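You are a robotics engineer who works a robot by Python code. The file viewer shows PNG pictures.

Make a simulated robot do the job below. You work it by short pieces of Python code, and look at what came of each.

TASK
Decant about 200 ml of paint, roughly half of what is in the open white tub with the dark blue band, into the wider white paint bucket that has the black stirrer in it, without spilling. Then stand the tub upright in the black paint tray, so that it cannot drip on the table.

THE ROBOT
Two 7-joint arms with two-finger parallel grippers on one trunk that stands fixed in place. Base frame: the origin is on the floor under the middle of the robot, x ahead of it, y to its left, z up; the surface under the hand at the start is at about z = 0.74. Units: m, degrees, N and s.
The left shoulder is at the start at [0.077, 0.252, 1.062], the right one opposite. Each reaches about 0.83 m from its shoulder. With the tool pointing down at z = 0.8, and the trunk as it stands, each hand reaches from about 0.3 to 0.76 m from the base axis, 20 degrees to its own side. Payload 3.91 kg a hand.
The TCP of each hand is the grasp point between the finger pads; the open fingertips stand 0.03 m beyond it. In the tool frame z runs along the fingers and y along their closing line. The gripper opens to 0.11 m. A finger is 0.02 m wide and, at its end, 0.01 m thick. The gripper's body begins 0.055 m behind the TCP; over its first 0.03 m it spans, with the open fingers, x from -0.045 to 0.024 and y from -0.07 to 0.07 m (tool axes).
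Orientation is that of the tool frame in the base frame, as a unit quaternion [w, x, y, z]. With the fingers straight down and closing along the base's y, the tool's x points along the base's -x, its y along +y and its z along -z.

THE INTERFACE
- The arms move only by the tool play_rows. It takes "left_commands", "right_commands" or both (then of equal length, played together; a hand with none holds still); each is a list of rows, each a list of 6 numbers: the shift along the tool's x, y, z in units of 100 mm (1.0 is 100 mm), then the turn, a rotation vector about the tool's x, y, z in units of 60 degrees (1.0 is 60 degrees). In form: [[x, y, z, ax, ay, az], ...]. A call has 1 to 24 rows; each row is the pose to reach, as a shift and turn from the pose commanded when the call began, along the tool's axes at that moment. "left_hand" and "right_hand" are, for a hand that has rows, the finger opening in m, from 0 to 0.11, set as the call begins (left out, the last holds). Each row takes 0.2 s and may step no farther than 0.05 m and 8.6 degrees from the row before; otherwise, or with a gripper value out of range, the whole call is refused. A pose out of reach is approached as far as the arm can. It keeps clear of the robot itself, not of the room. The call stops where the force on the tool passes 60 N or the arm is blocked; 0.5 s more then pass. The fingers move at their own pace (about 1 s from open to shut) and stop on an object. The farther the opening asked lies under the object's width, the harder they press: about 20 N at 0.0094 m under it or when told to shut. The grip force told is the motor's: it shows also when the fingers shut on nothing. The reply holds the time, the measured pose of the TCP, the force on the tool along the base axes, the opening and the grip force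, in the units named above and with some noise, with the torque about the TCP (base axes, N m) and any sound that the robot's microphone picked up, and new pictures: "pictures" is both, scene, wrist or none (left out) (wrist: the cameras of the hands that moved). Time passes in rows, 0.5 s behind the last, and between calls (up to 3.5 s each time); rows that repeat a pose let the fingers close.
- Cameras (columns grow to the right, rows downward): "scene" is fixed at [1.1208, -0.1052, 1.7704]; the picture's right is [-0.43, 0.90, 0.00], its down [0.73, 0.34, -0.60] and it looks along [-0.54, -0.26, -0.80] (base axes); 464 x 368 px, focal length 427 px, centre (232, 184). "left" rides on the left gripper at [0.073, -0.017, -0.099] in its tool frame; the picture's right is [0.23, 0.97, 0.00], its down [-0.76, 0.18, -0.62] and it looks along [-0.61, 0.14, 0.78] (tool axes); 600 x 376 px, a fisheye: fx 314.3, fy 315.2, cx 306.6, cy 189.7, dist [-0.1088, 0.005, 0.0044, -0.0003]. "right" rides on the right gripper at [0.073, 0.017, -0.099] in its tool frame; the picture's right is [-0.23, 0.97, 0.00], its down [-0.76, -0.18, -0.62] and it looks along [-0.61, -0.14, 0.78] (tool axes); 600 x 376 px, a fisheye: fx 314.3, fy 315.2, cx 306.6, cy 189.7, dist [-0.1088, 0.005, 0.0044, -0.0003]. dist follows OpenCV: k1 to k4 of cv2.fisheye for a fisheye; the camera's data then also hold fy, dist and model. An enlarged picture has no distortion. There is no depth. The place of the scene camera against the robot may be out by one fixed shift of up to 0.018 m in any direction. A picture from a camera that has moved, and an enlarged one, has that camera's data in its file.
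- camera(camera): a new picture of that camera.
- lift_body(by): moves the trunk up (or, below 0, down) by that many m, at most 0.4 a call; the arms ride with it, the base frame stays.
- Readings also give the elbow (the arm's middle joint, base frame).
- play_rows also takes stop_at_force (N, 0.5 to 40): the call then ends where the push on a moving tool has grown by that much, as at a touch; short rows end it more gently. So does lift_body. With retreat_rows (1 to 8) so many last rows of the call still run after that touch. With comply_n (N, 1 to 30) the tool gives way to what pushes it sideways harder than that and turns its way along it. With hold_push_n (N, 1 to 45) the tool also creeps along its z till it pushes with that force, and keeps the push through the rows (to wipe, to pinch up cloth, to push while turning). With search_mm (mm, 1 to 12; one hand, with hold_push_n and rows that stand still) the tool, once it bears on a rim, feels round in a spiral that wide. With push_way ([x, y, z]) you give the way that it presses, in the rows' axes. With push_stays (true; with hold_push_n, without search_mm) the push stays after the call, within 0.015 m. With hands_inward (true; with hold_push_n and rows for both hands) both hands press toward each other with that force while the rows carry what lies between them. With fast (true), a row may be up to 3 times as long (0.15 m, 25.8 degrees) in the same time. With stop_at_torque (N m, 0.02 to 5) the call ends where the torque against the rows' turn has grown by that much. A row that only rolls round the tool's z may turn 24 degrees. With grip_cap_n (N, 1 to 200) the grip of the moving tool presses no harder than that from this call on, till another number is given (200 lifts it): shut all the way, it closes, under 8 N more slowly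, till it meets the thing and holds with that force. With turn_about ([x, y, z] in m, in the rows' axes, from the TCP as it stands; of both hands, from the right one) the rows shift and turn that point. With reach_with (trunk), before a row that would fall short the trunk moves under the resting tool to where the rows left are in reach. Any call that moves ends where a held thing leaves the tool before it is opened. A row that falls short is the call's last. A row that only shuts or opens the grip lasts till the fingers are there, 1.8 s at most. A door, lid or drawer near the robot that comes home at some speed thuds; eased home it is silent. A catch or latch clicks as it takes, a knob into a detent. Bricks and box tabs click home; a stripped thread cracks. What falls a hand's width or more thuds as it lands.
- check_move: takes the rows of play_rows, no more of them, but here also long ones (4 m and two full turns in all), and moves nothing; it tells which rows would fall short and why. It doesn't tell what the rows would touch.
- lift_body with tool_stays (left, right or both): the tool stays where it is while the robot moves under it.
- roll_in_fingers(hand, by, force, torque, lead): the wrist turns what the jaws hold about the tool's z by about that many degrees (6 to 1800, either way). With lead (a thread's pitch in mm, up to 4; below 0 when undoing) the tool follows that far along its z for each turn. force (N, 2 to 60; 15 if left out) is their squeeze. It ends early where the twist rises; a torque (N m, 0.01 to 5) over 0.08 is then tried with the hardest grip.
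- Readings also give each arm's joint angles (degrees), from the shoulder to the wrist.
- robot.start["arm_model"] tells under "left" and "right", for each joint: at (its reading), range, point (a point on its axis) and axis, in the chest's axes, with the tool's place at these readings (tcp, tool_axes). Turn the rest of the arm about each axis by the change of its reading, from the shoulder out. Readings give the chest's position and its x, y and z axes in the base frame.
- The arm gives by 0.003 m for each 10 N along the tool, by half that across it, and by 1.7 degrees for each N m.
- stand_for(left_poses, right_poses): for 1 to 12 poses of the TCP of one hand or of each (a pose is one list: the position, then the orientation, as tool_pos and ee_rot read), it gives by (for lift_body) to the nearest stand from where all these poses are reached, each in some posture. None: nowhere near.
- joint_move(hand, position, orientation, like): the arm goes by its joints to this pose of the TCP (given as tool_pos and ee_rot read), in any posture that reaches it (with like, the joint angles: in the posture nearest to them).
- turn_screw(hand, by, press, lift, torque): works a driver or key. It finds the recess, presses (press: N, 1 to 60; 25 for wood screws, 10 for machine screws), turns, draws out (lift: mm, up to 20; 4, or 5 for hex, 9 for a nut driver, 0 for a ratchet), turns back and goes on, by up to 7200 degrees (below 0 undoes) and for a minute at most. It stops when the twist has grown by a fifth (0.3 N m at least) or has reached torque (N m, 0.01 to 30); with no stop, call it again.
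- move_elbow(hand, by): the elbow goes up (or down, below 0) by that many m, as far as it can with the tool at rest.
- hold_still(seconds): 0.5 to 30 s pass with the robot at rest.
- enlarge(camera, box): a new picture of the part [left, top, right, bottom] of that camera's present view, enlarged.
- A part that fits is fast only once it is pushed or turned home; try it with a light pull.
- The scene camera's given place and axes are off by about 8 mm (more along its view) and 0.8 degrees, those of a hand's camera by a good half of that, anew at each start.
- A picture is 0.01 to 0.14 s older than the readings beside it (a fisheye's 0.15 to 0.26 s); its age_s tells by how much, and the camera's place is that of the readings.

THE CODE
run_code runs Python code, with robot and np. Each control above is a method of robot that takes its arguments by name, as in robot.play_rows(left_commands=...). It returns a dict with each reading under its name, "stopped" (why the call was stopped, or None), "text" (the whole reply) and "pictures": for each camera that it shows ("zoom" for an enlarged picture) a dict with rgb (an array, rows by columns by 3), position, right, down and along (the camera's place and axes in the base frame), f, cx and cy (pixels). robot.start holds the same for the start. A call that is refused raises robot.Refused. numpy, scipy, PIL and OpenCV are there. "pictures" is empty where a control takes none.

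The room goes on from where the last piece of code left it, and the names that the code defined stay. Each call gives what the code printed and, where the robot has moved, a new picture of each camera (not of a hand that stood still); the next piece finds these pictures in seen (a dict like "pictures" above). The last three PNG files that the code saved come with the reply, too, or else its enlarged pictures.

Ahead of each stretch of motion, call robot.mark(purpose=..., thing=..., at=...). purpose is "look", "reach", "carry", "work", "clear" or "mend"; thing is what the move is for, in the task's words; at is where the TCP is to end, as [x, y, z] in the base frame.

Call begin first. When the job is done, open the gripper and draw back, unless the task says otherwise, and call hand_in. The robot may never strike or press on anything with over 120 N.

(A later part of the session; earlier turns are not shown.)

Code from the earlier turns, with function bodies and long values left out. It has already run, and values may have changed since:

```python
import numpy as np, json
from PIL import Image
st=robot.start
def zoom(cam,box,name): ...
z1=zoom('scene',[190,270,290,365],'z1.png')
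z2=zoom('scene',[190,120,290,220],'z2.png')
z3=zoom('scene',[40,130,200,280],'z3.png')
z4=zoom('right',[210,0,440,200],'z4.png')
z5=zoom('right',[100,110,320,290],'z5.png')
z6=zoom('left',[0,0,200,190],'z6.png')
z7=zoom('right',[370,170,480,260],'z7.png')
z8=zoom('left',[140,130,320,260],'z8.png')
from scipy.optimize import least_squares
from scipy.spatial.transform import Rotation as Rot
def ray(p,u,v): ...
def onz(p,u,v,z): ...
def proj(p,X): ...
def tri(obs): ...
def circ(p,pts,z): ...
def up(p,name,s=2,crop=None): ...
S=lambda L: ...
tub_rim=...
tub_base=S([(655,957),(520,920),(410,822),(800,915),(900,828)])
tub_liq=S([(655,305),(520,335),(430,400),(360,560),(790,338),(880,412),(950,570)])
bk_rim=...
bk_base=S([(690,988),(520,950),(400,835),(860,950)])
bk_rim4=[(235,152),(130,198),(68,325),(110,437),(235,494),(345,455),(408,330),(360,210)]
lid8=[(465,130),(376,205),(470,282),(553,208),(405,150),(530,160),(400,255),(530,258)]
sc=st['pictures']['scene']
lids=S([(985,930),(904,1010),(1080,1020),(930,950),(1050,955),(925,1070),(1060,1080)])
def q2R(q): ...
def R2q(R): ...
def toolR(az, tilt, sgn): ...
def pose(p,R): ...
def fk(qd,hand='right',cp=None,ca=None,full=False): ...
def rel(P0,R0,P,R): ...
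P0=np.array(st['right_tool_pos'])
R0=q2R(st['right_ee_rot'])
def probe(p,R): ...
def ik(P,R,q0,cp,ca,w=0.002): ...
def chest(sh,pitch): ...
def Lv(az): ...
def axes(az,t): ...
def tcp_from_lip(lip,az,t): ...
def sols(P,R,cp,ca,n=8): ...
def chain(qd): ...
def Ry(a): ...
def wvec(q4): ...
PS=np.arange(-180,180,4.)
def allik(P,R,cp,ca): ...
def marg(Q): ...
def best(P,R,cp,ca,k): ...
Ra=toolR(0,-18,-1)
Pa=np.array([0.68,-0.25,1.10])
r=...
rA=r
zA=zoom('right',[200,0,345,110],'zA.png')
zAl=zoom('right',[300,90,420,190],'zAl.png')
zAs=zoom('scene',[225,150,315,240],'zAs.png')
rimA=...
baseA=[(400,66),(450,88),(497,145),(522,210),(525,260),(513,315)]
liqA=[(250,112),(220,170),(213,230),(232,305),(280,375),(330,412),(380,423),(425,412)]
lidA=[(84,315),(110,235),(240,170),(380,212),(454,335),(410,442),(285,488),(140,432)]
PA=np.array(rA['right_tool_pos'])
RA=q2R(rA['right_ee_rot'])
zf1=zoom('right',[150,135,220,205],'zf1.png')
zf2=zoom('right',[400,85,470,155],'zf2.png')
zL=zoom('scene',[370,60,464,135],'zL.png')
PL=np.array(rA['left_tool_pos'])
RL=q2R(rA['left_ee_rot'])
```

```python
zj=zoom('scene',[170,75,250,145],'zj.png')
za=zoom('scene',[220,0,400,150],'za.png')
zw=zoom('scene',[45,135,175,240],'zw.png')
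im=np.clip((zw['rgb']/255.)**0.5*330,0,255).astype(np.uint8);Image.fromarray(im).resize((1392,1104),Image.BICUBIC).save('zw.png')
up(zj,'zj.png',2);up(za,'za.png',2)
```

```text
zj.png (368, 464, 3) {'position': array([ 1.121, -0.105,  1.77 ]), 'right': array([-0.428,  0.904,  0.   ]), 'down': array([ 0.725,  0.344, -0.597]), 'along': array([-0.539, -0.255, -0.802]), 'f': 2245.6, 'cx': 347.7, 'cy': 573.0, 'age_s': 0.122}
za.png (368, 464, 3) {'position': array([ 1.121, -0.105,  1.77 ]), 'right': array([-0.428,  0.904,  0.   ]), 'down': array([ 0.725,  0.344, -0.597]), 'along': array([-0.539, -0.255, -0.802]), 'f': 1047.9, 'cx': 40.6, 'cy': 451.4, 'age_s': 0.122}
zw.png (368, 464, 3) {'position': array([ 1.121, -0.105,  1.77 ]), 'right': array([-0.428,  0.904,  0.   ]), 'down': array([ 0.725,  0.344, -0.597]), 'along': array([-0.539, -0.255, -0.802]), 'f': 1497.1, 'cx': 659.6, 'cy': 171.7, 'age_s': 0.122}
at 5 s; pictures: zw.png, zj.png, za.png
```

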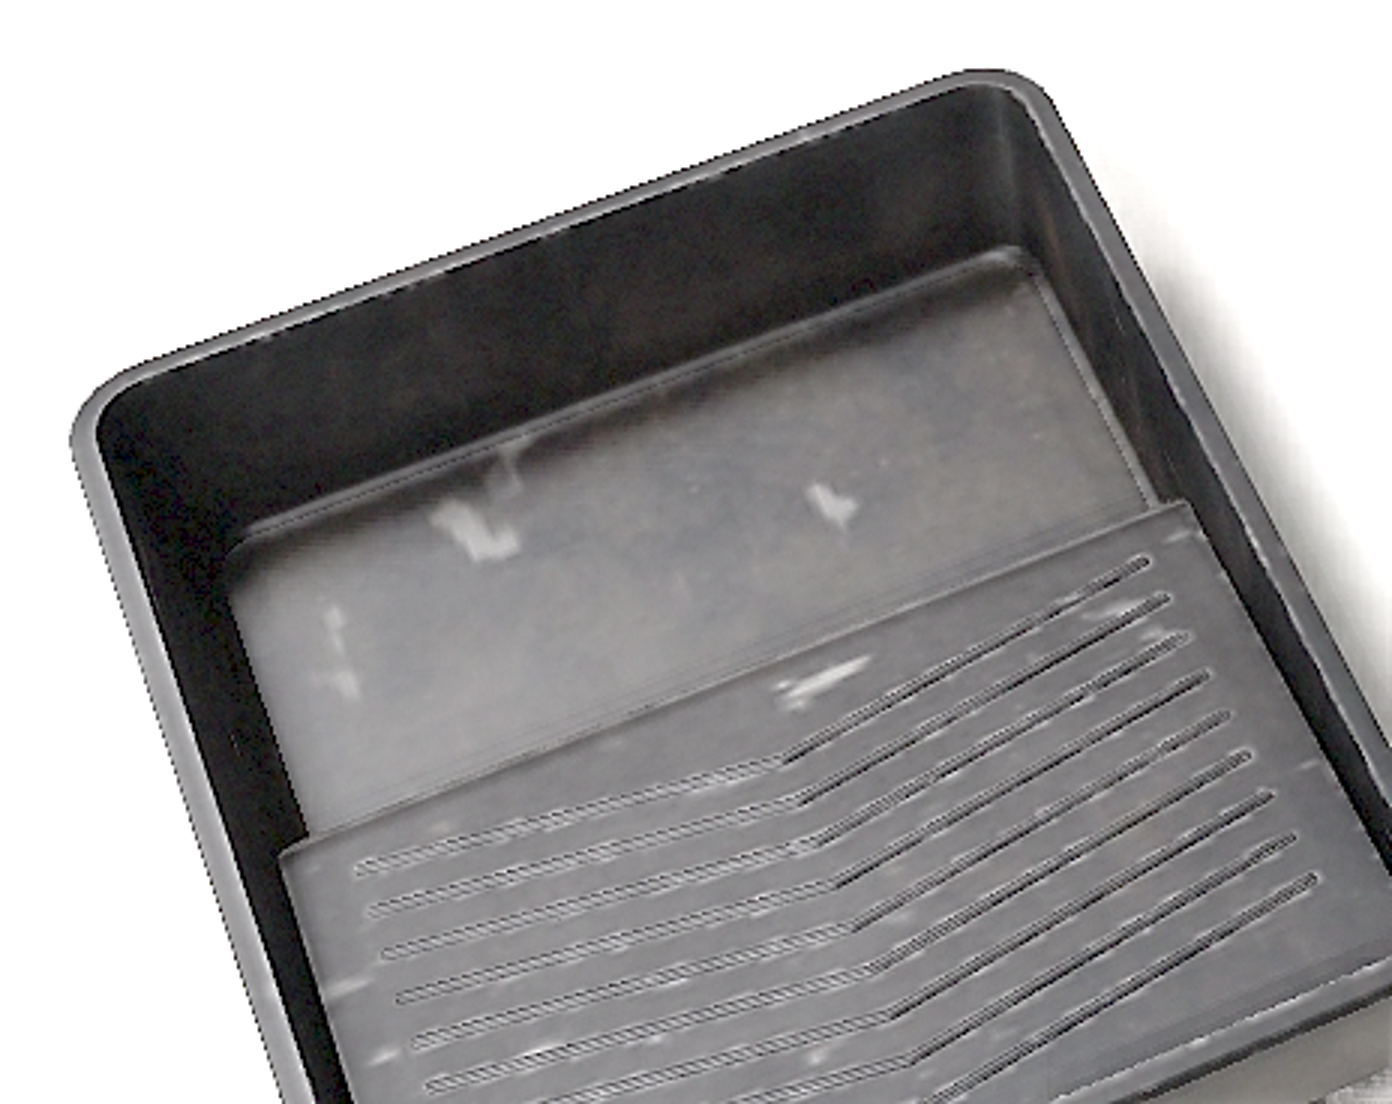

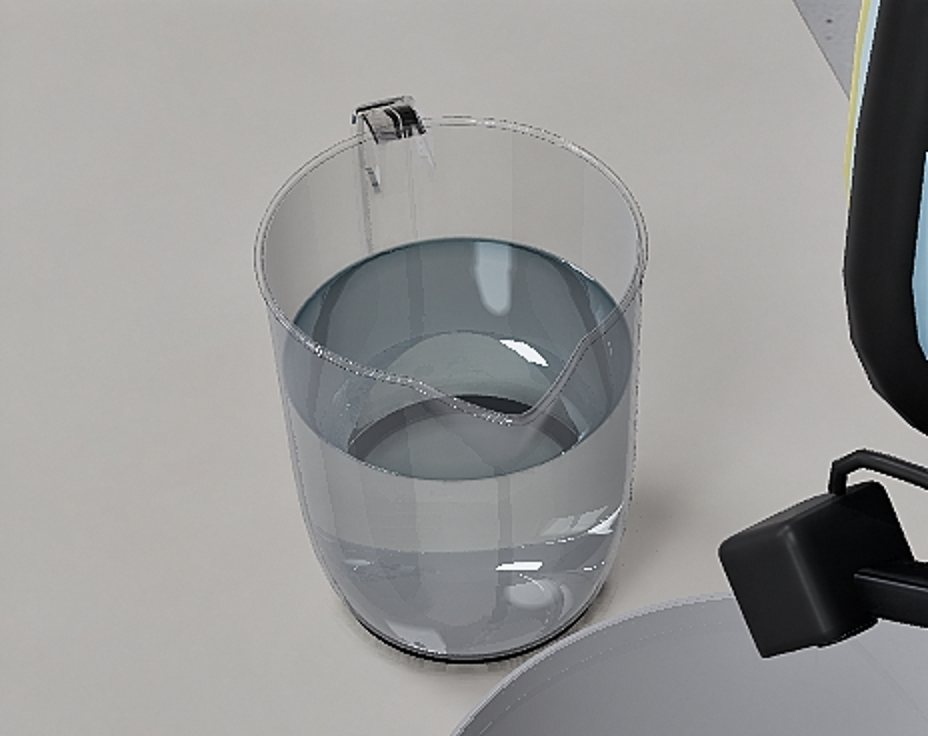

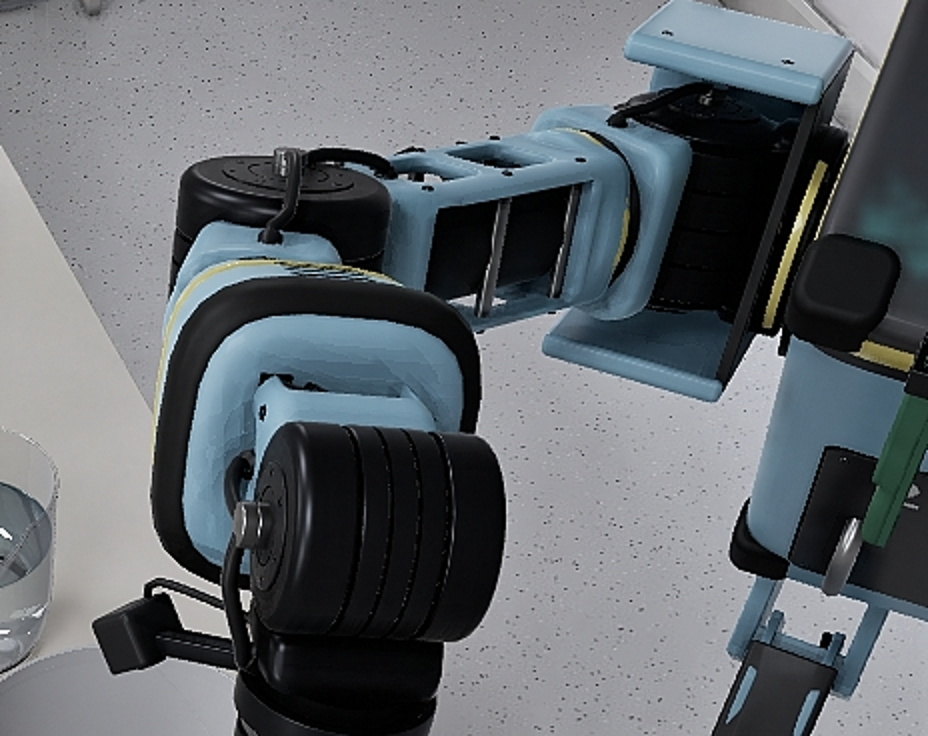

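```python
def corr(p,d):
    # d: 3 shifts (camera axes, m), 3 turns (camera axes, rad)
    A=np.c_[p['right'],p['down'],p['along']];B=A@Rot.from_rotvec(d[3:6]).as_matrix()
    q=dict(p);q['position']=p['position']+A@d[:3];q['right'],q['down'],q['along']=B.T;return q
def rays(p,pts):
    pts=np.array(pts,float)
    if p.get('model')=='fisheye': return np.array([ray(p,*a) for a in pts])
    d=p['along']+np.outer((pts[:,0]-p['cx'])/p['f'],p['right'])+np.outer((pts[:,1]-p['cy'])/p['f'],p['down'])
    return d/np.linalg.norm(d,axis=1)[:,None]
def onzs(p,pts,z):
    d=rays(p,pts);return p['position']+d*((z-p['position'][2])/d[:,2])[:,None]
H2=lambda L:[(u/2,v/2) for u,v in L]
rp0=st['pictures']['right'];lp0=st['pictures']['left'];rpA=seen['right'] if 'right' in seen else None
circles={ # name: init (x,y,z,r), obs
 'tubrim':([0.82,-0.255,0.85,0.066],[('s',z1,tub_rim),('r',zA,rimA),('l',z8,[(185,265),(215,292),(228,330),(220,360),(198,379)])]),
 'tubbase':([0.82,-0.255,0.74,0.061],[('s',z1,tub_base),('r',zA,baseA),('r',z7,[(108,312),(135,275),(190,241),(250,230),(300,238),(330,258)]),('l',z8,[(228,186),(250,208),(260,235)])]),
 'tubliq':([0.82,-0.255,0.774,0.061],[('s',z1,tub_liq),('r',zA,liqA)]),
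 'lid':([0.75,-0.04,0.75,0.068],[('r',zAl,lidA),('l',z8,[(376,205),(470,282),(550,215),(400,255),(530,258),(405,153),(465,135)]),('s',sc,lids)]),
 'bkrim':([0.43,-0.42,0.87,0.097],[('s',z2,bk_rim),('r',z4,bk_rim4[1:]),('l',z6,[(186,290),(207,250),(345,452),(270,425),(215,370)])]),
 'bkbase':([0.43,-0.42,0.74,0.086],[('s',z2,bk_base)]),
 'bkliq':([0.43,-0.42,0.77,0.087],[('s',z2,S([(690,408),(560,428),(465,475),(390,565),(820,428),(920,488),(995,580)])),('r',z4,[(113,280),(125,340),(170,392),(230,411),(330,370),(360,310),(362,255),(128,225)]),('l',z6,[(282,315),(290,292),(307,284),(290,360),(310,392)])]),
}
points={
 'st1':[('s',z2,918/3,718/3),('r',z4,460,541),('l',z6,377,496)],
 'st2':[('s',z2,1020/3,705/3),('r',z4,496,520),('l',z6,392,491)],
 'st3':[('s',z2,640/3,662/3),('r',z4,288,433),('l',z6,338,428)],
 'st4':[('s',z2,425/3,613/3),('r',z4,152,345),('l',z6,304,369)],
 'blob1':[('s',z3,712/3,513/3),('r',z5,337,309),('l',z6,224,470)],
 'blob2':[('s',z3,718/3,390/3),('l',z6,186,424)],
 'blob3':[('s',z3,470/3,410/3),('l',z6,147,438)],
 'pen':[('r',zA,218,535),('l',z8,316,370)],
}
known=[('s',zAs,PA+RA@[-0.01,-0.065,0.028],192,336,3),('s',zAs,PA+RA@[0.01,-0.065,0.028],152,319,3),
 ('s',zL,PL+RL@[-0.01,-0.056,0.03],125,253,4),('s',zL,PL+RL@[-0.01,0.056,0.03],423,340,4),
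 ('r',zf1,PA+RA@[0.01,-0.056,0.03],333,186,12),('r',zf1,PA+RA@[-0.01,-0.056,0.03],458,408,12),
 ('r',zf2,PA+RA@[0.01,0.056,0.03],149,224,12),('r',zf2,PA+RA@[-0.01,0.056,0.03],145,470,12),
 ('l',z8,np.array(st['left_tool_pos'])+q2R(st['left_ee_rot'])@[0.01,-0.056,0.03],248,28,6),('l',z8,np.array(st['left_tool_pos'])+q2R(st['left_ee_rot'])@[-0.01,-0.056,0.03],247,138,6),
 ('s',sc,P0+R0@[-0.01,-0.06,0.03],703/3,225/3,1.2),('s',sc,P0+R0@[-0.01,0.06,0.03],841/3,268/3,1.2)]
edge=[('s',sc,[(604/3,0),(1218/3,1103/3)]),('s',z2,S([(992,0),(1391,706)])),('r',z4,[(385,0),(599,196)]),('l',z6,[(259,0),(400,215),(599,518)]),('l',z8,[(535,0),(599,101)]),('r',zAl,[(599,488),(442,599)])]
def BA(verbose=True):
    cn=list(circles);pn=list(points)
    x0=np.r_[np.zeros(18),np.concatenate([circles[k][0] for k in cn]),np.concatenate([tri([o[1:] for o in points[k]])[0] for k in pn]),0.74,-0.795,0.4]
    def unpack(x):
        D={'s':x[:6],'r':x[6:12],'l':x[12:18]};i=18
        C={k:x[i+4*j:i+4*j+4] for j,k in enumerate(cn)};i+=4*len(cn)
        Pp={k:x[i+3*j:i+3*j+3] for j,k in enumerate(pn)}
        return D,C,Pp,x[-3:]
    def f(x):
        D,C,Pp,(zt,ea,eb)=unpack(x);r=[]
        r+=[D['s'][:3]/0.013,D['s'][3:]/0.01,D['r'][:3]/0.004,D['r'][3:]/0.006,D['l'][:3]/0.004,D['l'][3:]/0.006,[(zt-0.74)/0.005]]
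        for k in cn:
            c=C[k]
            for cam,p,pts in circles[k][1]:
                X=onzs(corr(p,D[cam]),pts,c[2]);r.append((np.hypot(*(X[:,:2]-c[:2]).T)-c[3])/(0.002 if k in('bkrim','lid','bkliq') else 0.0008))
        for k in pn:
            for cam,p,u,v in points[k]: r.append((proj(corr(p,D[cam]),Pp[k])[0]-[u,v])/2.5)
        for cam,p,X,u,v,s in known: r.append((proj(corr(p,D[cam]),X)[0]-[u,v])/s)
        for cam,p,pts in edge:
            X=onzs(corr(p,D[cam]),pts,zt);r.append((X[:,0]*np.cos(ea)+X[:,1]*np.sin(ea)-eb)/0.0015)
        for k in ('tubbase','tubliq'): r.append((C[k][:2]-C['tubrim'][:2])/0.0003)
        for k in ('bkbase','bkliq'): r.append((C[k][:2]-C['bkrim'][:2])/0.0005)
        r.append([(C['tubbase'][2]-zt-0.001)/0.001,(C['bkbase'][2]-zt-0.001)/0.001])
        return np.concatenate([np.ravel(a) for a in r])
    s=least_squares(f,x0,loss='soft_l1',x_scale=0.01)
    D,C,Pp,e=unpack(s.x)
    if verbose:
        print('cost',s.cost,len(s.fun),np.sort(np.abs(s.fun))[-8:])
        for k,v in D.items(): print(k,v[:3]*1000,np.degrees(v[3:]))
        for k,v in {**C,**Pp}.items(): print(k,np.round(v*1000,1))
        print(e)
    return D,C,Pp,e
D,C,Pp,e=BA()
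```

```text
cost 43.255681969802765 244 [1.597 1.703 1.733 1.968 2.206 3.73  4.337 4.737]
s [-9.912  4.433  5.617] [ 0.075 -0.281 -0.148]
r [2.029 0.133 6.037] [0.058 0.274 0.342]
l [-4.074 -0.552 -5.23 ] [-0.387  0.062 -0.106]
tubrim [ 817.8 -252.9  853.4   65.1]
tubbase [ 818.2 -252.9  744.3   59.4]
tubliq [ 817.5 -253.1  776.9   60.1]
lid [749.7 -42.1 749.1  67.4]
bkrim [ 434.2 -424.   872.8   95.5]
bkbase [ 434.2 -423.8  742.3   86.7]
bkliq [ 434.3 -423.9  768.1   87.5]
st1 [ 545.6 -318.8  938.7]
st2 [ 533.8 -299.2  939.8]
st3 [ 499.5 -406.7  854.5]
st4 [ 451.4 -493.6  769.6]
blob1 [ 642.9 -692.5  771.4]
blob2 [ 583.1 -734.1  753.6]
blob3 [ 628.3 -826.4  744.1]
pen [ 943.  -141.4  752. ]
[ 0.742 -0.789  0.424]
at 5 s; pictures: none, as the robot has not moved
```

```python
cs=lambda p:corr(p,D['s']);cr=lambda p:corr(p,D['r']);cl=lambda p:corr(p,D['l'])
zwc=cs(zw)
far=S([(255,528),(500,432),(750,343),(990,255)]);near_side=S([(1040,280),(1145,495)]);far_side=S([(235,605),(305,830)])
ramp=S([(283,855),(700,690),(1185,503)])
for z in (0.745,):
    print('floor far edge',onzs(zwc,far,z));print('near side',onzs(zwc,near_side,z));print('far side',onzs(zwc,far_side,z))
for z in (0.76,0.765,0.77,0.775): print(z,'ramp edge',onzs(zwc,ramp,z)[:,:2].ravel(),onzs(cl(z6),[(200,508),(226,428)],z)[:,:2].ravel())
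rim_o=S([(130,368),(950,72),(1055,105),(1391,740),(72,455),(280,1100)])
for z in (0.795,0.80,0.805): print(z,'rim',onzs(zwc,rim_o,z)[:,:2].ravel())
print(tri([(cs(z3),850/3,88/3),(cr(z5),138,168),(cl(z6),58,319)]))
print(tri([(cs(z3),1152/3,700/3),(cr(z5),555,298),(cl(z6),341,508)]))
print(tri([(cs(z3),192/3,315/3),(cl(z6),58,452)]))
print(tri([(cs(z3),410/3,1000/3),(cl(z6),294,580)]))
jb=H2([(345,605),(400,648),(465,660),(530,648),(590,610)]);jr=H2([(254,255),(300,165),(465,117),(600,165),(648,245),(300,335)])
print('jug base',circ(cs(zj),jb,0.743))
for z in (0.86,0.88,0.9,0.92): print(z,circ(cs(zj),jr,z))
im=np.clip((z6['rgb'][300:600,40:370]/255.)**0.5*330,0,255).astype(np.uint8);Image.fromarray(im).resize((990,900),Image.BICUBIC).save('t6.png')
im=np.clip((z5['rgb'][130:470,110:580]/255.)**0.5*330,0,255).astype(np.uint8);Image.fromarray(im).resize((1410,1020),Image.BICUBIC).save('t5.png')
```

```text
floor far edge [[ 0.656 -0.882  0.745]
 [ 0.598 -0.84   0.745]
 [ 0.54  -0.795  0.745]
 [ 0.481 -0.75   0.745]]
near side [[ 0.483 -0.731  0.745]
 [ 0.537 -0.661  0.745]]
far side [[ 0.68  -0.87   0.745]
 [ 0.731 -0.805  0.745]]
0.76 ramp edge [ 0.746 -0.795  0.655 -0.727  0.544 -0.642] [ 0.746 -0.797  0.572 -0.664]
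0.765 ramp edge [ 0.748 -0.792  0.657 -0.724  0.547 -0.639] [ 0.743 -0.79   0.57  -0.658]
0.77 ramp edge [ 0.75  -0.788  0.659 -0.721  0.549 -0.636] [ 0.739 -0.783  0.568 -0.653]
0.775 ramp edge [ 0.751 -0.785  0.662 -0.718  0.552 -0.634] [ 0.735 -0.777  0.566 -0.647]
0.795 rim [ 0.65  -0.911  0.459 -0.767  0.457 -0.733  0.607 -0.534  0.681 -0.905  0.816 -0.727]
0.8 rim [ 0.652 -0.907  0.463 -0.764  0.461 -0.73   0.609 -0.532  0.683 -0.901  0.818 -0.724]
0.805 rim [ 0.655 -0.902  0.466 -0.761  0.464 -0.726  0.612 -0.53   0.685 -0.897  0.82  -0.721]
(array([ 0.458, -0.744,  0.81 ]), [array([-2. , -2.8]), array([4.5, 4. ]), array([ 3.2, -2. ])])
(array([ 0.656, -0.487,  0.798]), [array([0.5, 0.6]), array([-0.2,  1.6]), array([-0.1, -0.8])])
(array([ 0.663, -0.917,  0.796]), [array([-0.5, -1.2]), array([1.9, 0.3])])
(array([ 0.867, -0.651,  0.797]), [array([1.8, 2.7]), array([-2.1, -0.2])])
jug base (array([ 0.263, -0.609,  0.044]), np.float64(0.0004))
0.86 (array([ 0.252, -0.616,  0.057]), np.float64(0.0011))
0.88 (array([ 0.271, -0.605,  0.056]), np.float64(0.0011))
0.9 (array([ 0.29 , -0.594,  0.055]), np.float64(0.0011))
0.92 (array([ 0.31 , -0.583,  0.054]), np.float64(0.001))
at 5 s; pictures: t6.png, t5.png
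```

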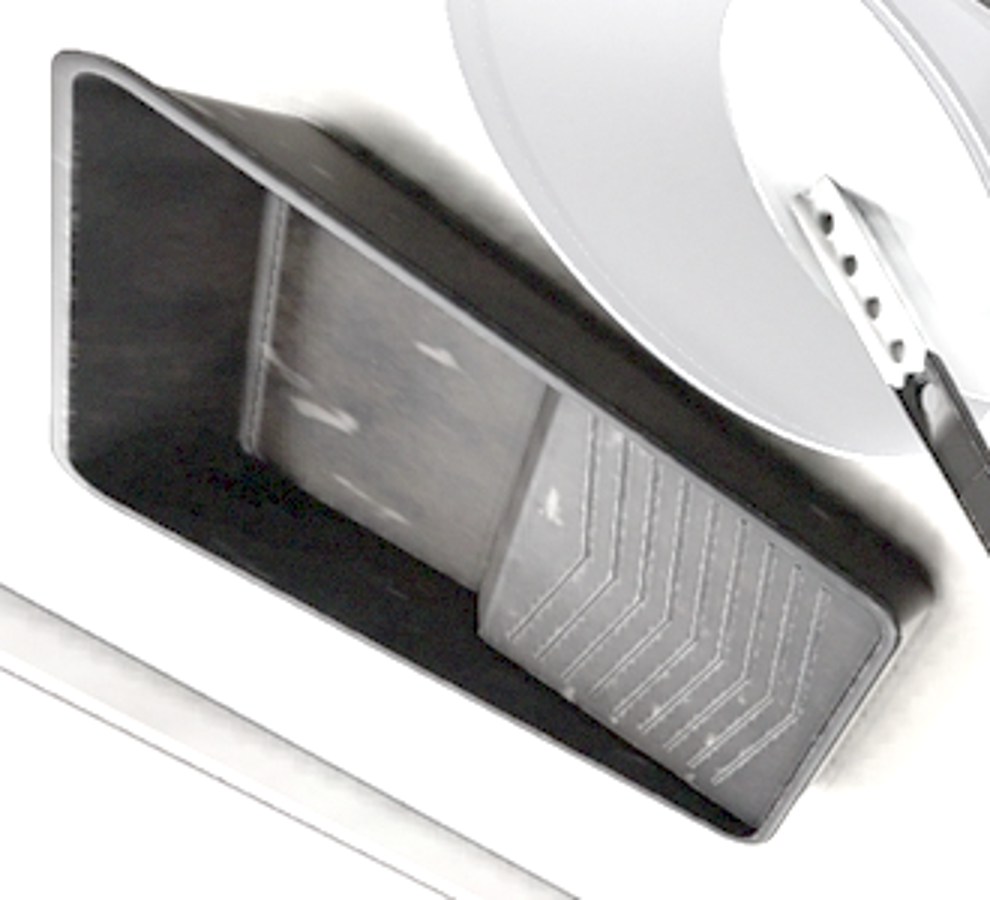

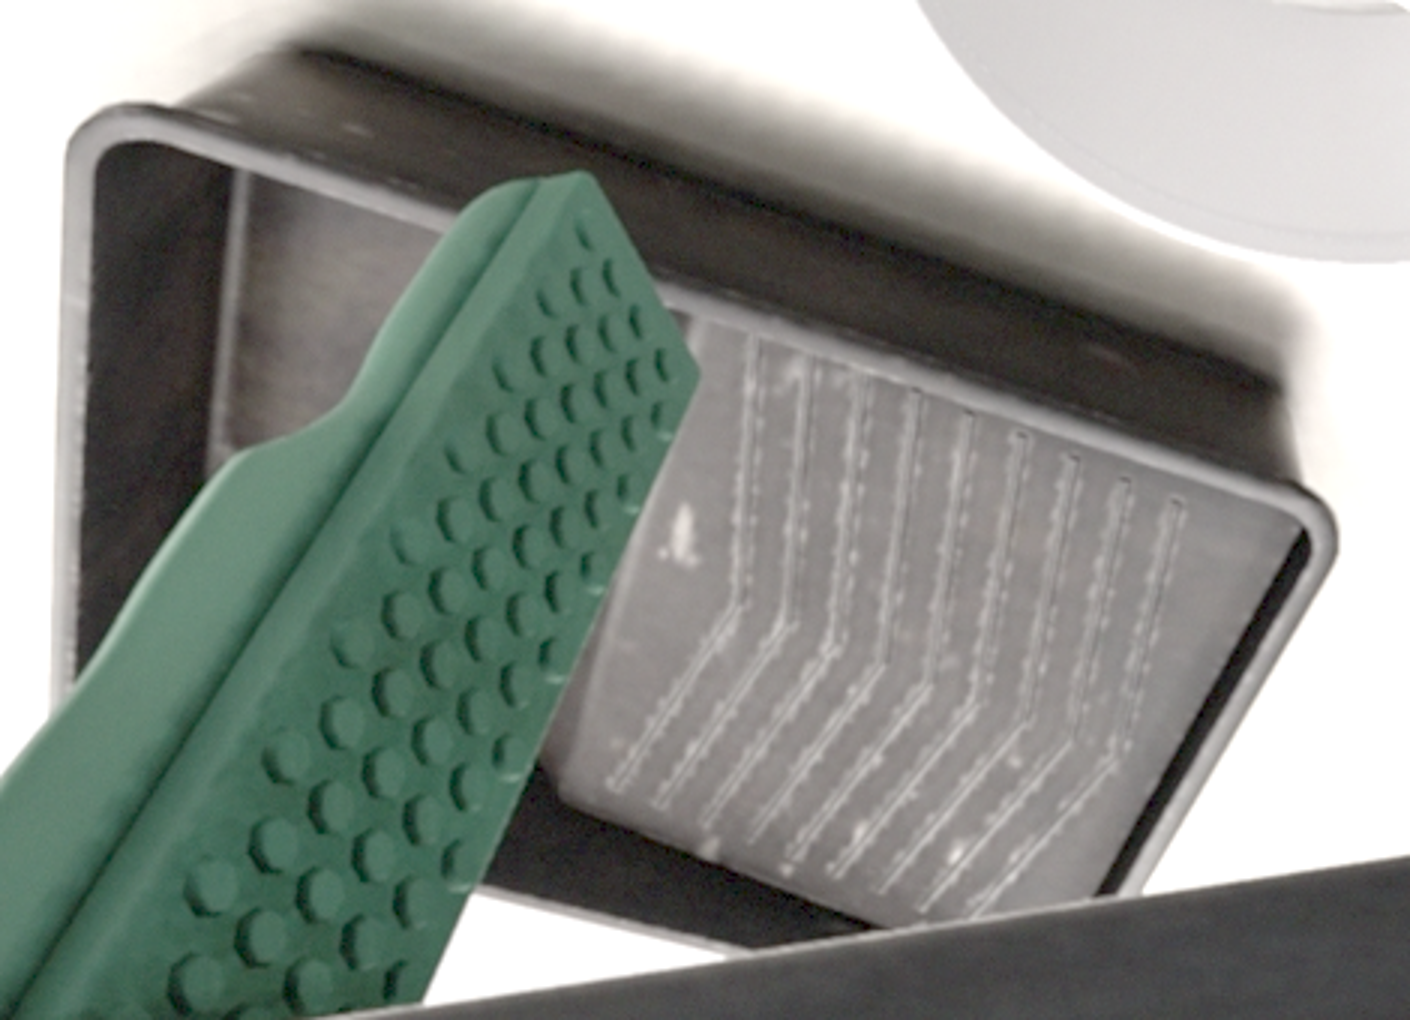

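```python
CMD=[Pa.copy(),Ra.copy()]
def ease(s): return s*s*(3-2*s)
def rows_of(poses):
    return [rel(CMD[0],CMD[1],p,R) for p,R in poses]
def steps(poses):
    pr=CMD;ds=[];da=[]
    for p,R in poses:
        ds.append(np.linalg.norm(p-pr[0]));da.append(np.degrees(Rot.from_matrix(pr[1].T@R).magnitude()));pr=(p,R)
    return round(max(ds),4),round(max(da),2)
def brief(r):
    for k in ('t','stopped','right_tool_pos','right_ee_rot','right_contact_force','right_torque','right_finger_gap','right_gripper_force','right_joint angles','right_elbow','chest position'): print(k,r.get(k))
    print({k:v for k,v in r.items() if k not in st and k!='pictures'})
def play(poses,**kw):
    global last
    r=robot.play_rows(right_commands=rows_of(poses),**kw);last=r
    if r['stopped'] is None: CMD[0]=np.array(poses[-1][0]);CMD[1]=poses[-1][1]
    else: CMD[0]=np.array(r['right_tool_pos']);CMD[1]=q2R(r['right_ee_rot'])
    brief(r);return r
Pb=np.array([0.742,-0.253,0.897])
poses=[]
for i in range(1,11):
    s=ease(i/10);sx=1-(1-s)**1.6
    poses.append((np.array([Pa[0]+(Pb[0]-Pa[0])*sx,Pa[1]+(Pb[1]-Pa[1])*s,Pa[2]+(Pb[2]-Pa[2])*s]),toolR(0,-18+4*s,-1)))
Pg=np.array([0.7443,-0.253,0.828])
print(steps(poses))
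c=robot.check_move(right_commands=rows_of(poses+[(Pg,toolR(0,-10,-1))]));print(c['text'])
if 'would fall short: row' not in c['text']:
    robot.mark(purpose='reach',thing='open white tub with the dark blue band',at=[float(a) for a in Pg])
    rB=play(poses,right_hand=0.055)
```

```text
(np.float64(0.0318), np.float64(0.59))
every row is in reach
t 7.4
stopped None
right_tool_pos [0.7413, -0.2529, 0.895]
right_ee_rot [-0.087, 0.702, -0.701, 0.088]
right_contact_force [0.4, -0.6, 0.2]
right_torque [0.01, -0.04, 0.01]
right_finger_gap 0.0546
right_gripper_force 0.0
right_joint angles [123.8, 20.7, -89.4, 42.9, 84.6, -78.7, -67.4]
right_elbow [0.3999, -0.3413, 1.0724]
chest position [0.06, -0.0005, 1.073]
{"right joints allow a turn about the tool's z of": [240.0, -100.0]}
at 7 s; pictures: scene, right
```

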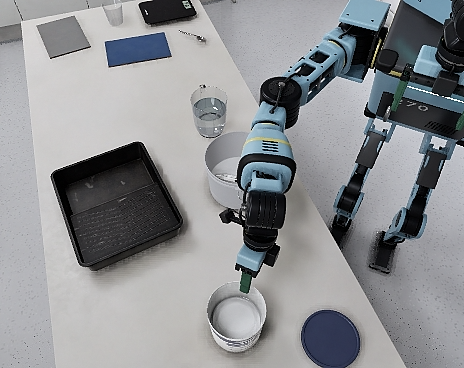

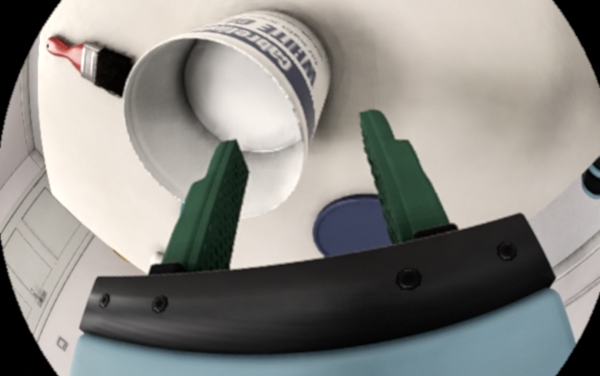

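```python
zB=zoom('right',[115,0,345,230],'zB.png')
zBs=zoom('scene',[190,255,290,365],'zBs.png')
zBa=zoom('scene',[200,110,320,240],'zBa.png')
up(zB,'zB.png',2);up(zBs,'zBs.png',2);up(zBa,'zBa.png',2)
```

```text
zB.png (600, 600, 3) {'position': array([ 0.701, -0.326,  0.988]), 'right': array([-0.945,  0.225, -0.24 ]), 'down': array([0.018, 0.763, 0.646]), 'along': array([ 0.328,  0.606, -0.725]), 'f': 533.3, 'cx': 520.5, 'cy': 515.0, 'age_s': 0.219}
zBs.png (368, 464, 3) {'position': array([ 1.121, -0.105,  1.77 ]), 'right': array([-0.428,  0.904,  0.   ]), 'down': array([ 0.725,  0.344, -0.597]), 'along': array([-0.539, -0.255, -0.802]), 'f': 1429.0, 'cx': 205.2, 'cy': -237.5, 'age_s': 0.122}
zBa.png (368, 464, 3) {'position': array([ 1.121, -0.105,  1.77 ]), 'right': array([-0.428,  0.904,  0.   ]), 'down': array([ 0.725,  0.344, -0.597]), 'along': array([-0.539, -0.255, -0.802]), 'f': 1209.2, 'cx': 152.7, 'cy': 209.5, 'age_s': 0.122}
at 7 s; pictures: zB.png, zBs.png, zBa.png
```

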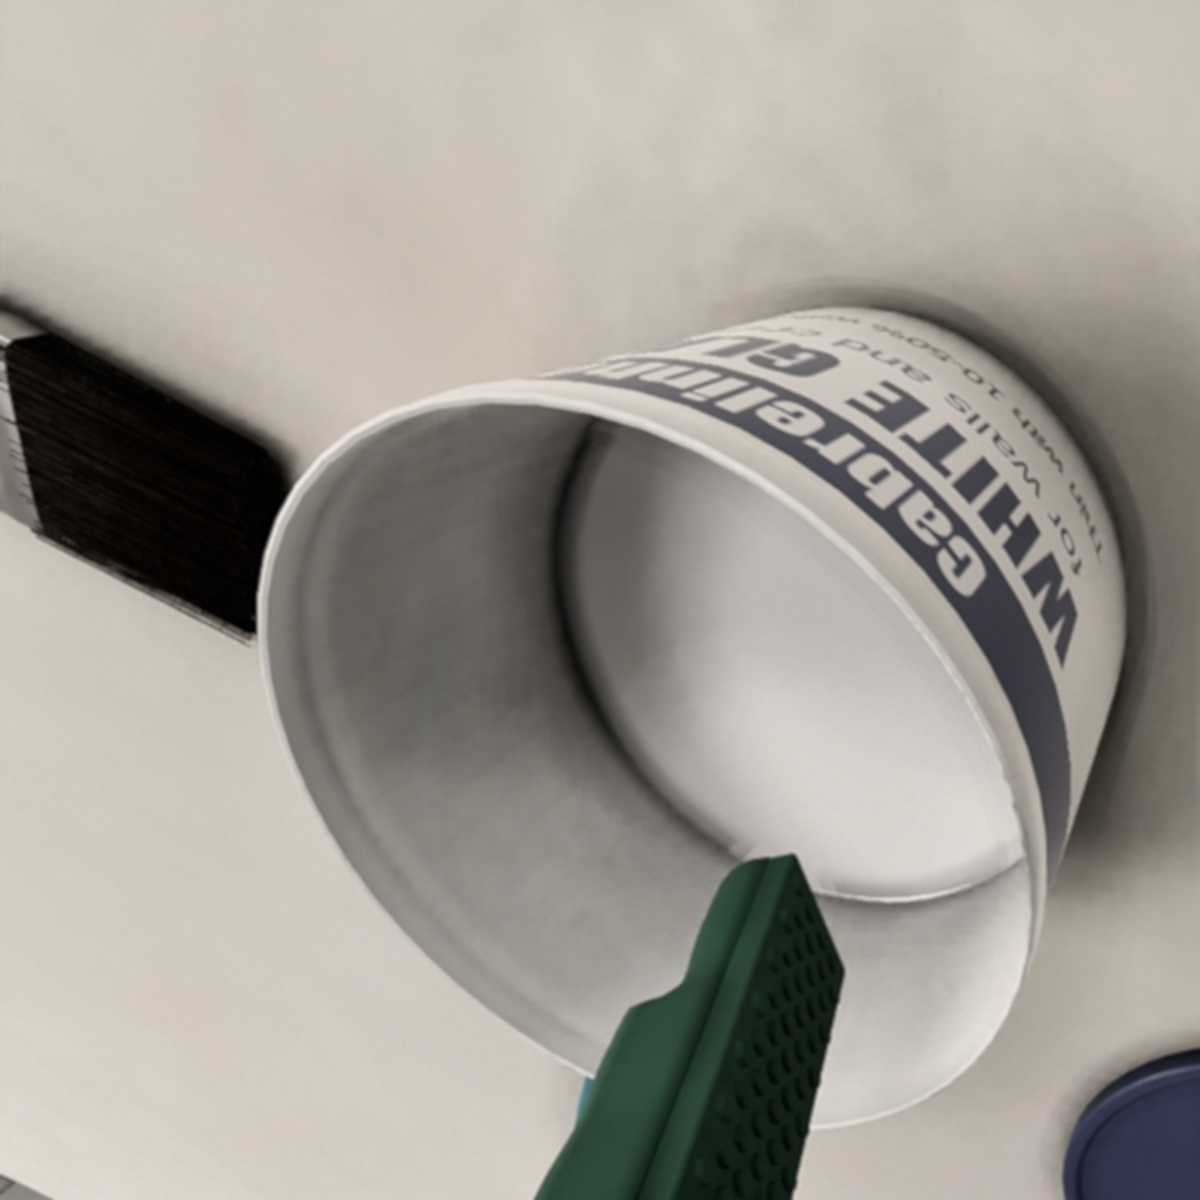

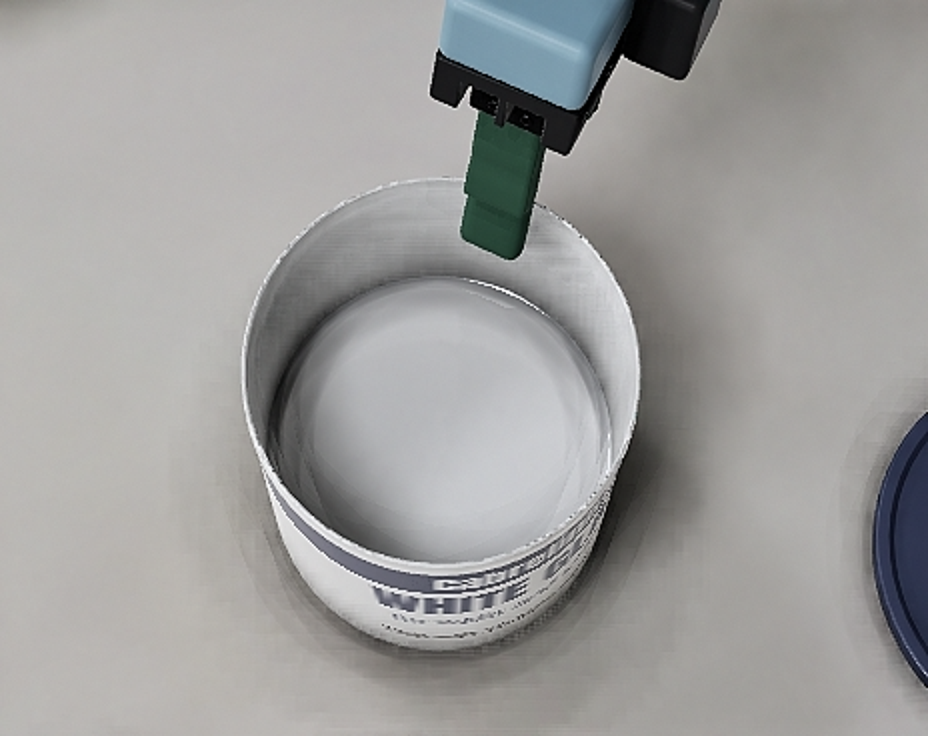

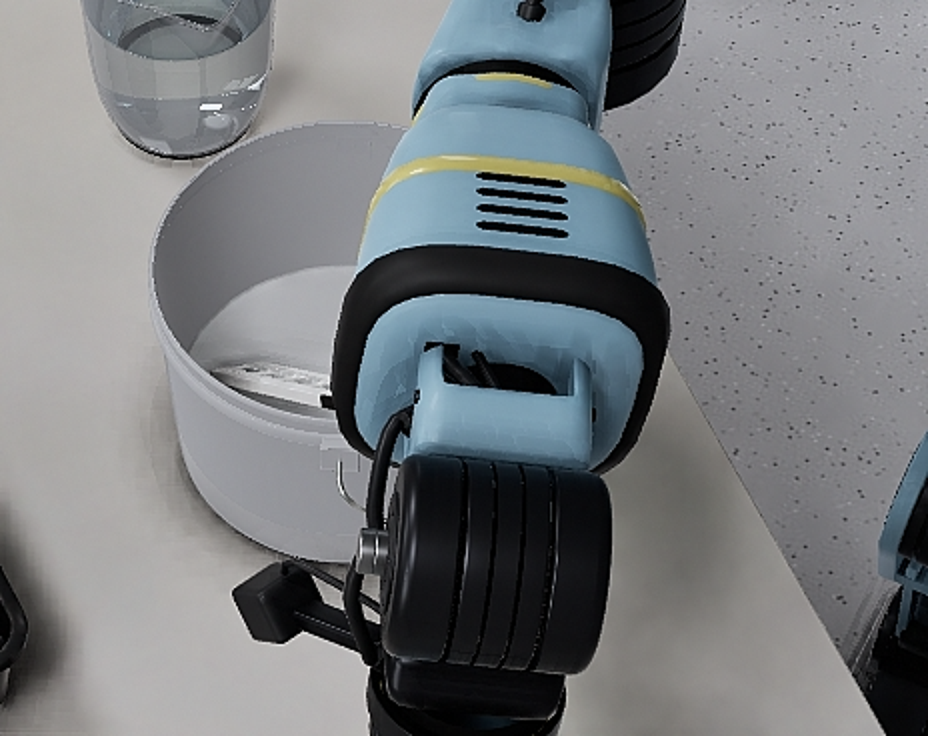

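```python
PB=np.array(rB['right_tool_pos']);RB=q2R(rB['right_ee_rot'])
rimB=H2([(258,610),(285,505),(360,425),(480,394),(600,408),(740,464),(870,572),(970,703),(1025,820),(1034,920),(1005,1030),(930,1100),(830,1129),(580,1072),(440,962),(330,815),(275,705)])
baseB=H2([(880,310),(960,334),(1040,392),(1100,480),(1126,580),(1122,650)])
liqB=H2([(590,428),(558,500),(556,590),(590,700),(660,795),(725,850),(840,897),(900,901),(970,887),(1020,863)])
circles['tubrim'][1].append(('r',zB,rimB));circles['tubbase'][1].append(('r',zB,baseB));circles['tubliq'][1].append(('r',zB,liqB))
known+= [('s',zBs,PB+RB@[-0.01,-0.0373,0.028],519/2,260/2,2.5),('s',zBs,PB+RB@[0.01,-0.0373,0.028],460/2,238/2,2.5),
         ('r',zB,PB+RB@[0.01,-0.0283,0.03],793/2,853/2,3),('r',zB,PB+RB@[-0.01,-0.0283,0.03],845/2,972/2,3)]
D,C,Pp,e=BA()
for z in (0.851,0.853,0.855): print(circ(cr(zB),rimB,z))
cpn=np.array(rB['chest position']);can=np.array(rB['chest axes']).T
o,el=allik(Pg,toolR(0,-10,-1),cpn,can)
for psi in (-80,-92,-104):
    q=o['n-'][list(PS).index(psi)];p,R_,pts=fk(q,'right',cpn,can,True)
    d=pts[5]-pts[4];d/=np.linalg.norm(d)
    for k in ('st1','st2'):
        v=Pp[k]-pts[5];print(psi,q.round(0),k,'from wrist',round(-v@d,3),'off axis',v-d*(v@d))
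```

```text
cost 65.55663341543394 285 [2.48  2.521 2.967 3.288 3.799 3.816 4.558 4.775]
s [-11.834   4.648   6.268] [ 0.101 -0.166 -0.019]
r [2.087 0.338 6.052] [0.231 0.217 0.576]
l [-4.217 -0.464 -4.43 ] [-0.336 -0.006  0.039]
tubrim [ 817.3 -253.9  852.    65. ]
tubbase [ 817.5 -254.   744.4   59.9]
tubliq [ 817.1 -254.1  778.2   59.6]
lid [749.9 -42.8 748.1  67.4]
bkrim [ 433.2 -423.6  872.3   95.5]
bkbase [ 433.3 -423.5  742.    86.8]
bkliq [ 433.3 -423.5  767.7   87.5]
st1 [ 545.2 -319.   938.3]
st2 [ 533.5 -299.4  939.6]
st3 [ 498.7 -406.6  854. ]
st4 [ 450.1 -493.3  769. ]
blob1 [ 640.9 -693.   770. ]
blob2 [ 581.3 -734.4  752.7]
blob3 [ 626.1 -826.8  743.1]
pen [ 943.2 -142.8  750.4]
[ 0.741 -0.793  0.423]
(array([ 0.817, -0.253,  0.065]), np.float64(0.0022))
(array([ 0.816, -0.255,  0.064]), np.float64(0.0022))
(array([ 0.814, -0.256,  0.063]), np.float64(0.0022))
-80 [116.  13. -80.  27.  77. -79. -76.] st1 from wrist 0.175 off axis [ 0.003 -0.024 -0.082]
-80 [116.  13. -80.  27.  77. -79. -76.] st2 from wrist 0.181 off axis [-0.002 -0.003 -0.081]
-92 [118.  13. -92.  27.  88. -76. -75.] st1 from wrist 0.17 off axis [-0.001 -0.025 -0.09 ]
-92 [118.  13. -92.  27.  88. -76. -75.] st2 from wrist 0.177 off axis [-0.007 -0.003 -0.09 ]
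-104 [ 121.   13. -104.   27.  100.  -73.  -76.] st1 from wrist 0.166 off axis [-0.007 -0.027 -0.098]
-104 [ 121.   13. -104.   27.  100.  -73.  -76.] st2 from wrist 0.172 off axis [-0.012 -0.006 -0.098]
at 7 s; pictures: none, as the robot has not moved
```

```python
Pg=np.array([0.7445,-0.254,0.829])
poses=[(Pb+(Pg-Pb)*ease(i/6),toolR(0,-14+4*ease(i/6),-1)) for i in range(1,7)]
r=play(poses,right_hand=0.04)
if r['stopped'] is None and np.linalg.norm(np.array(r['right_tool_pos'])-Pg)<0.005 and np.linalg.norm(r['right_contact_force'])<2.5:
    rG=play([(Pg,toolR(0,-10,-1))],right_hand=0.0,grip_cap_n=40)
    print(rG['text'])
```

```text
t 9.0
stopped None
right_tool_pos [0.7432, -0.2533, 0.8296]
right_ee_rot [-0.063, 0.705, -0.704, 0.061]
right_contact_force [0.2, 0.3, -0.2]
right_torque [0.03, -0.01, 0.01]
right_finger_gap 0.0399
right_gripper_force 0.1
right_joint angles [117.6, 13.3, -87.8, 27.3, 84.6, -76.7, -75.7]
right_elbow [0.4046, -0.3023, 1.0359]
chest position [0.0599, -0.0007, 1.073]
{"right joints allow a turn about the tool's z of": [240.0, -90.0]}
t 10.3
stopped None
right_tool_pos [0.7427, -0.253, 0.8291]
right_ee_rot [-0.06, 0.705, -0.704, 0.059]
right_contact_force [1.1, -0.6, 0.0]
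right_torque [0.0, 0.21, -0.02]
right_finger_gap 0.0031
right_gripper_force 20.2
right_joint angles [117.7, 12.9, -87.8, 26.4, 84.7, -77.0, -76.2]
right_elbow [0.4043, -0.2992, 1.0365]
chest position [0.0602, -0.0006, 1.073]
{'left_mean force': [-0.06, 0.12, 0.06], 'right_mean force': [0.81, -0.31, 0.76], "right joints allow a turn about the tool's z of": [250.0, -90.0]}
t: 10.3
left_tool_pos: [0.4301, -0.0373, 1.2113]
left_ee_rot: [0.0, -0.001, 1.0, 0.0]
left_contact_force: [-0.8, -0.4, 0.6]
left_mean force: [-0.06, 0.12, 0.06]
left_torque: [0.0, -0.01, -0.02]
left_finger_gap: 0.1098
left_gripper_force: 0.0
left_joint angles: [159.5, 0.5, -79.0, 66.2, -57.9, 112.8, -103.9]
left_elbow: [0.3399, 0.2251, 1.2689]
right_tool_pos: [0.7427, -0.253, 0.8291]
right_ee_rot: [-0.06, 0.705, -0.704, 0.059]
right_contact_force: [1.1, -0.6, 0.0]
right_mean force: [0.81, -0.31, 0.76]
right_torque: [0.0, 0.21, -0.02]
right_finger_gap: 0.0031
right_gripper_force: 20.2
right_joint angles: [117.7, 12.9, -87.8, 26.4, 84.7, -77.0, -76.2]
right_elbow: [0.4043, -0.2992, 1.0365]
right joints allow a turn about the tool's z of: [250.0, -90.0]
trunk travel left (down, up): [-0.325, 0.189]
chest position: [0.0602, -0.0006, 1.073]
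chest axes: [[0.8455, 0.0001, -0.5341], [0.0, 1.0, 0.0001], [0.5341, -0.0001, 0.8455]]
at 10 s; pictures: scene, right
```

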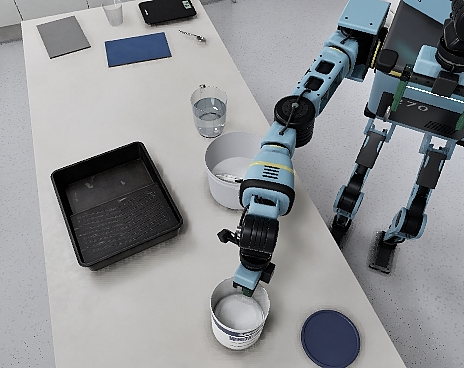

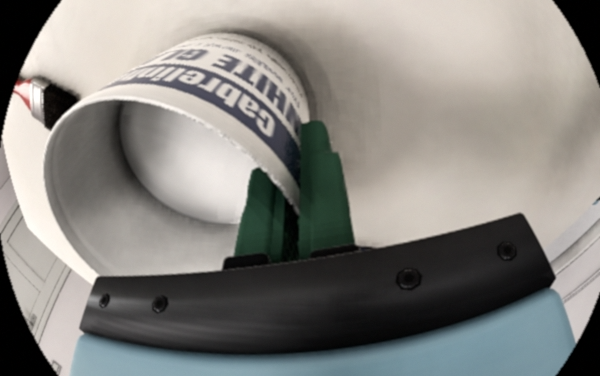

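```python
zG=zoom('right',[30,20,345,290],'zG.png')
zGs=zoom('scene',[190,255,290,365],'zGs.png')
up(zG,'zG.png',2);up(zGs,'zGs.png',2)
```

```text
zG.png (600, 600, 3) {'position': array([ 0.711, -0.327,  0.923]), 'right': array([-0.961,  0.226, -0.163]), 'down': array([0.069, 0.761, 0.646]), 'along': array([ 0.27 ,  0.609, -0.746]), 'f': 219.3, 'cx': 470.0, 'cy': 470.0, 'age_s': 0.207}
zGs.png (368, 464, 3) {'position': array([ 1.121, -0.105,  1.77 ]), 'right': array([-0.428,  0.904,  0.   ]), 'down': array([ 0.725,  0.344, -0.597]), 'along': array([-0.539, -0.255, -0.802]), 'f': 1429.0, 'cx': 205.2, 'cy': -237.5, 'age_s': 0.11}
at 10 s; pictures: zG.png, zGs.png
```

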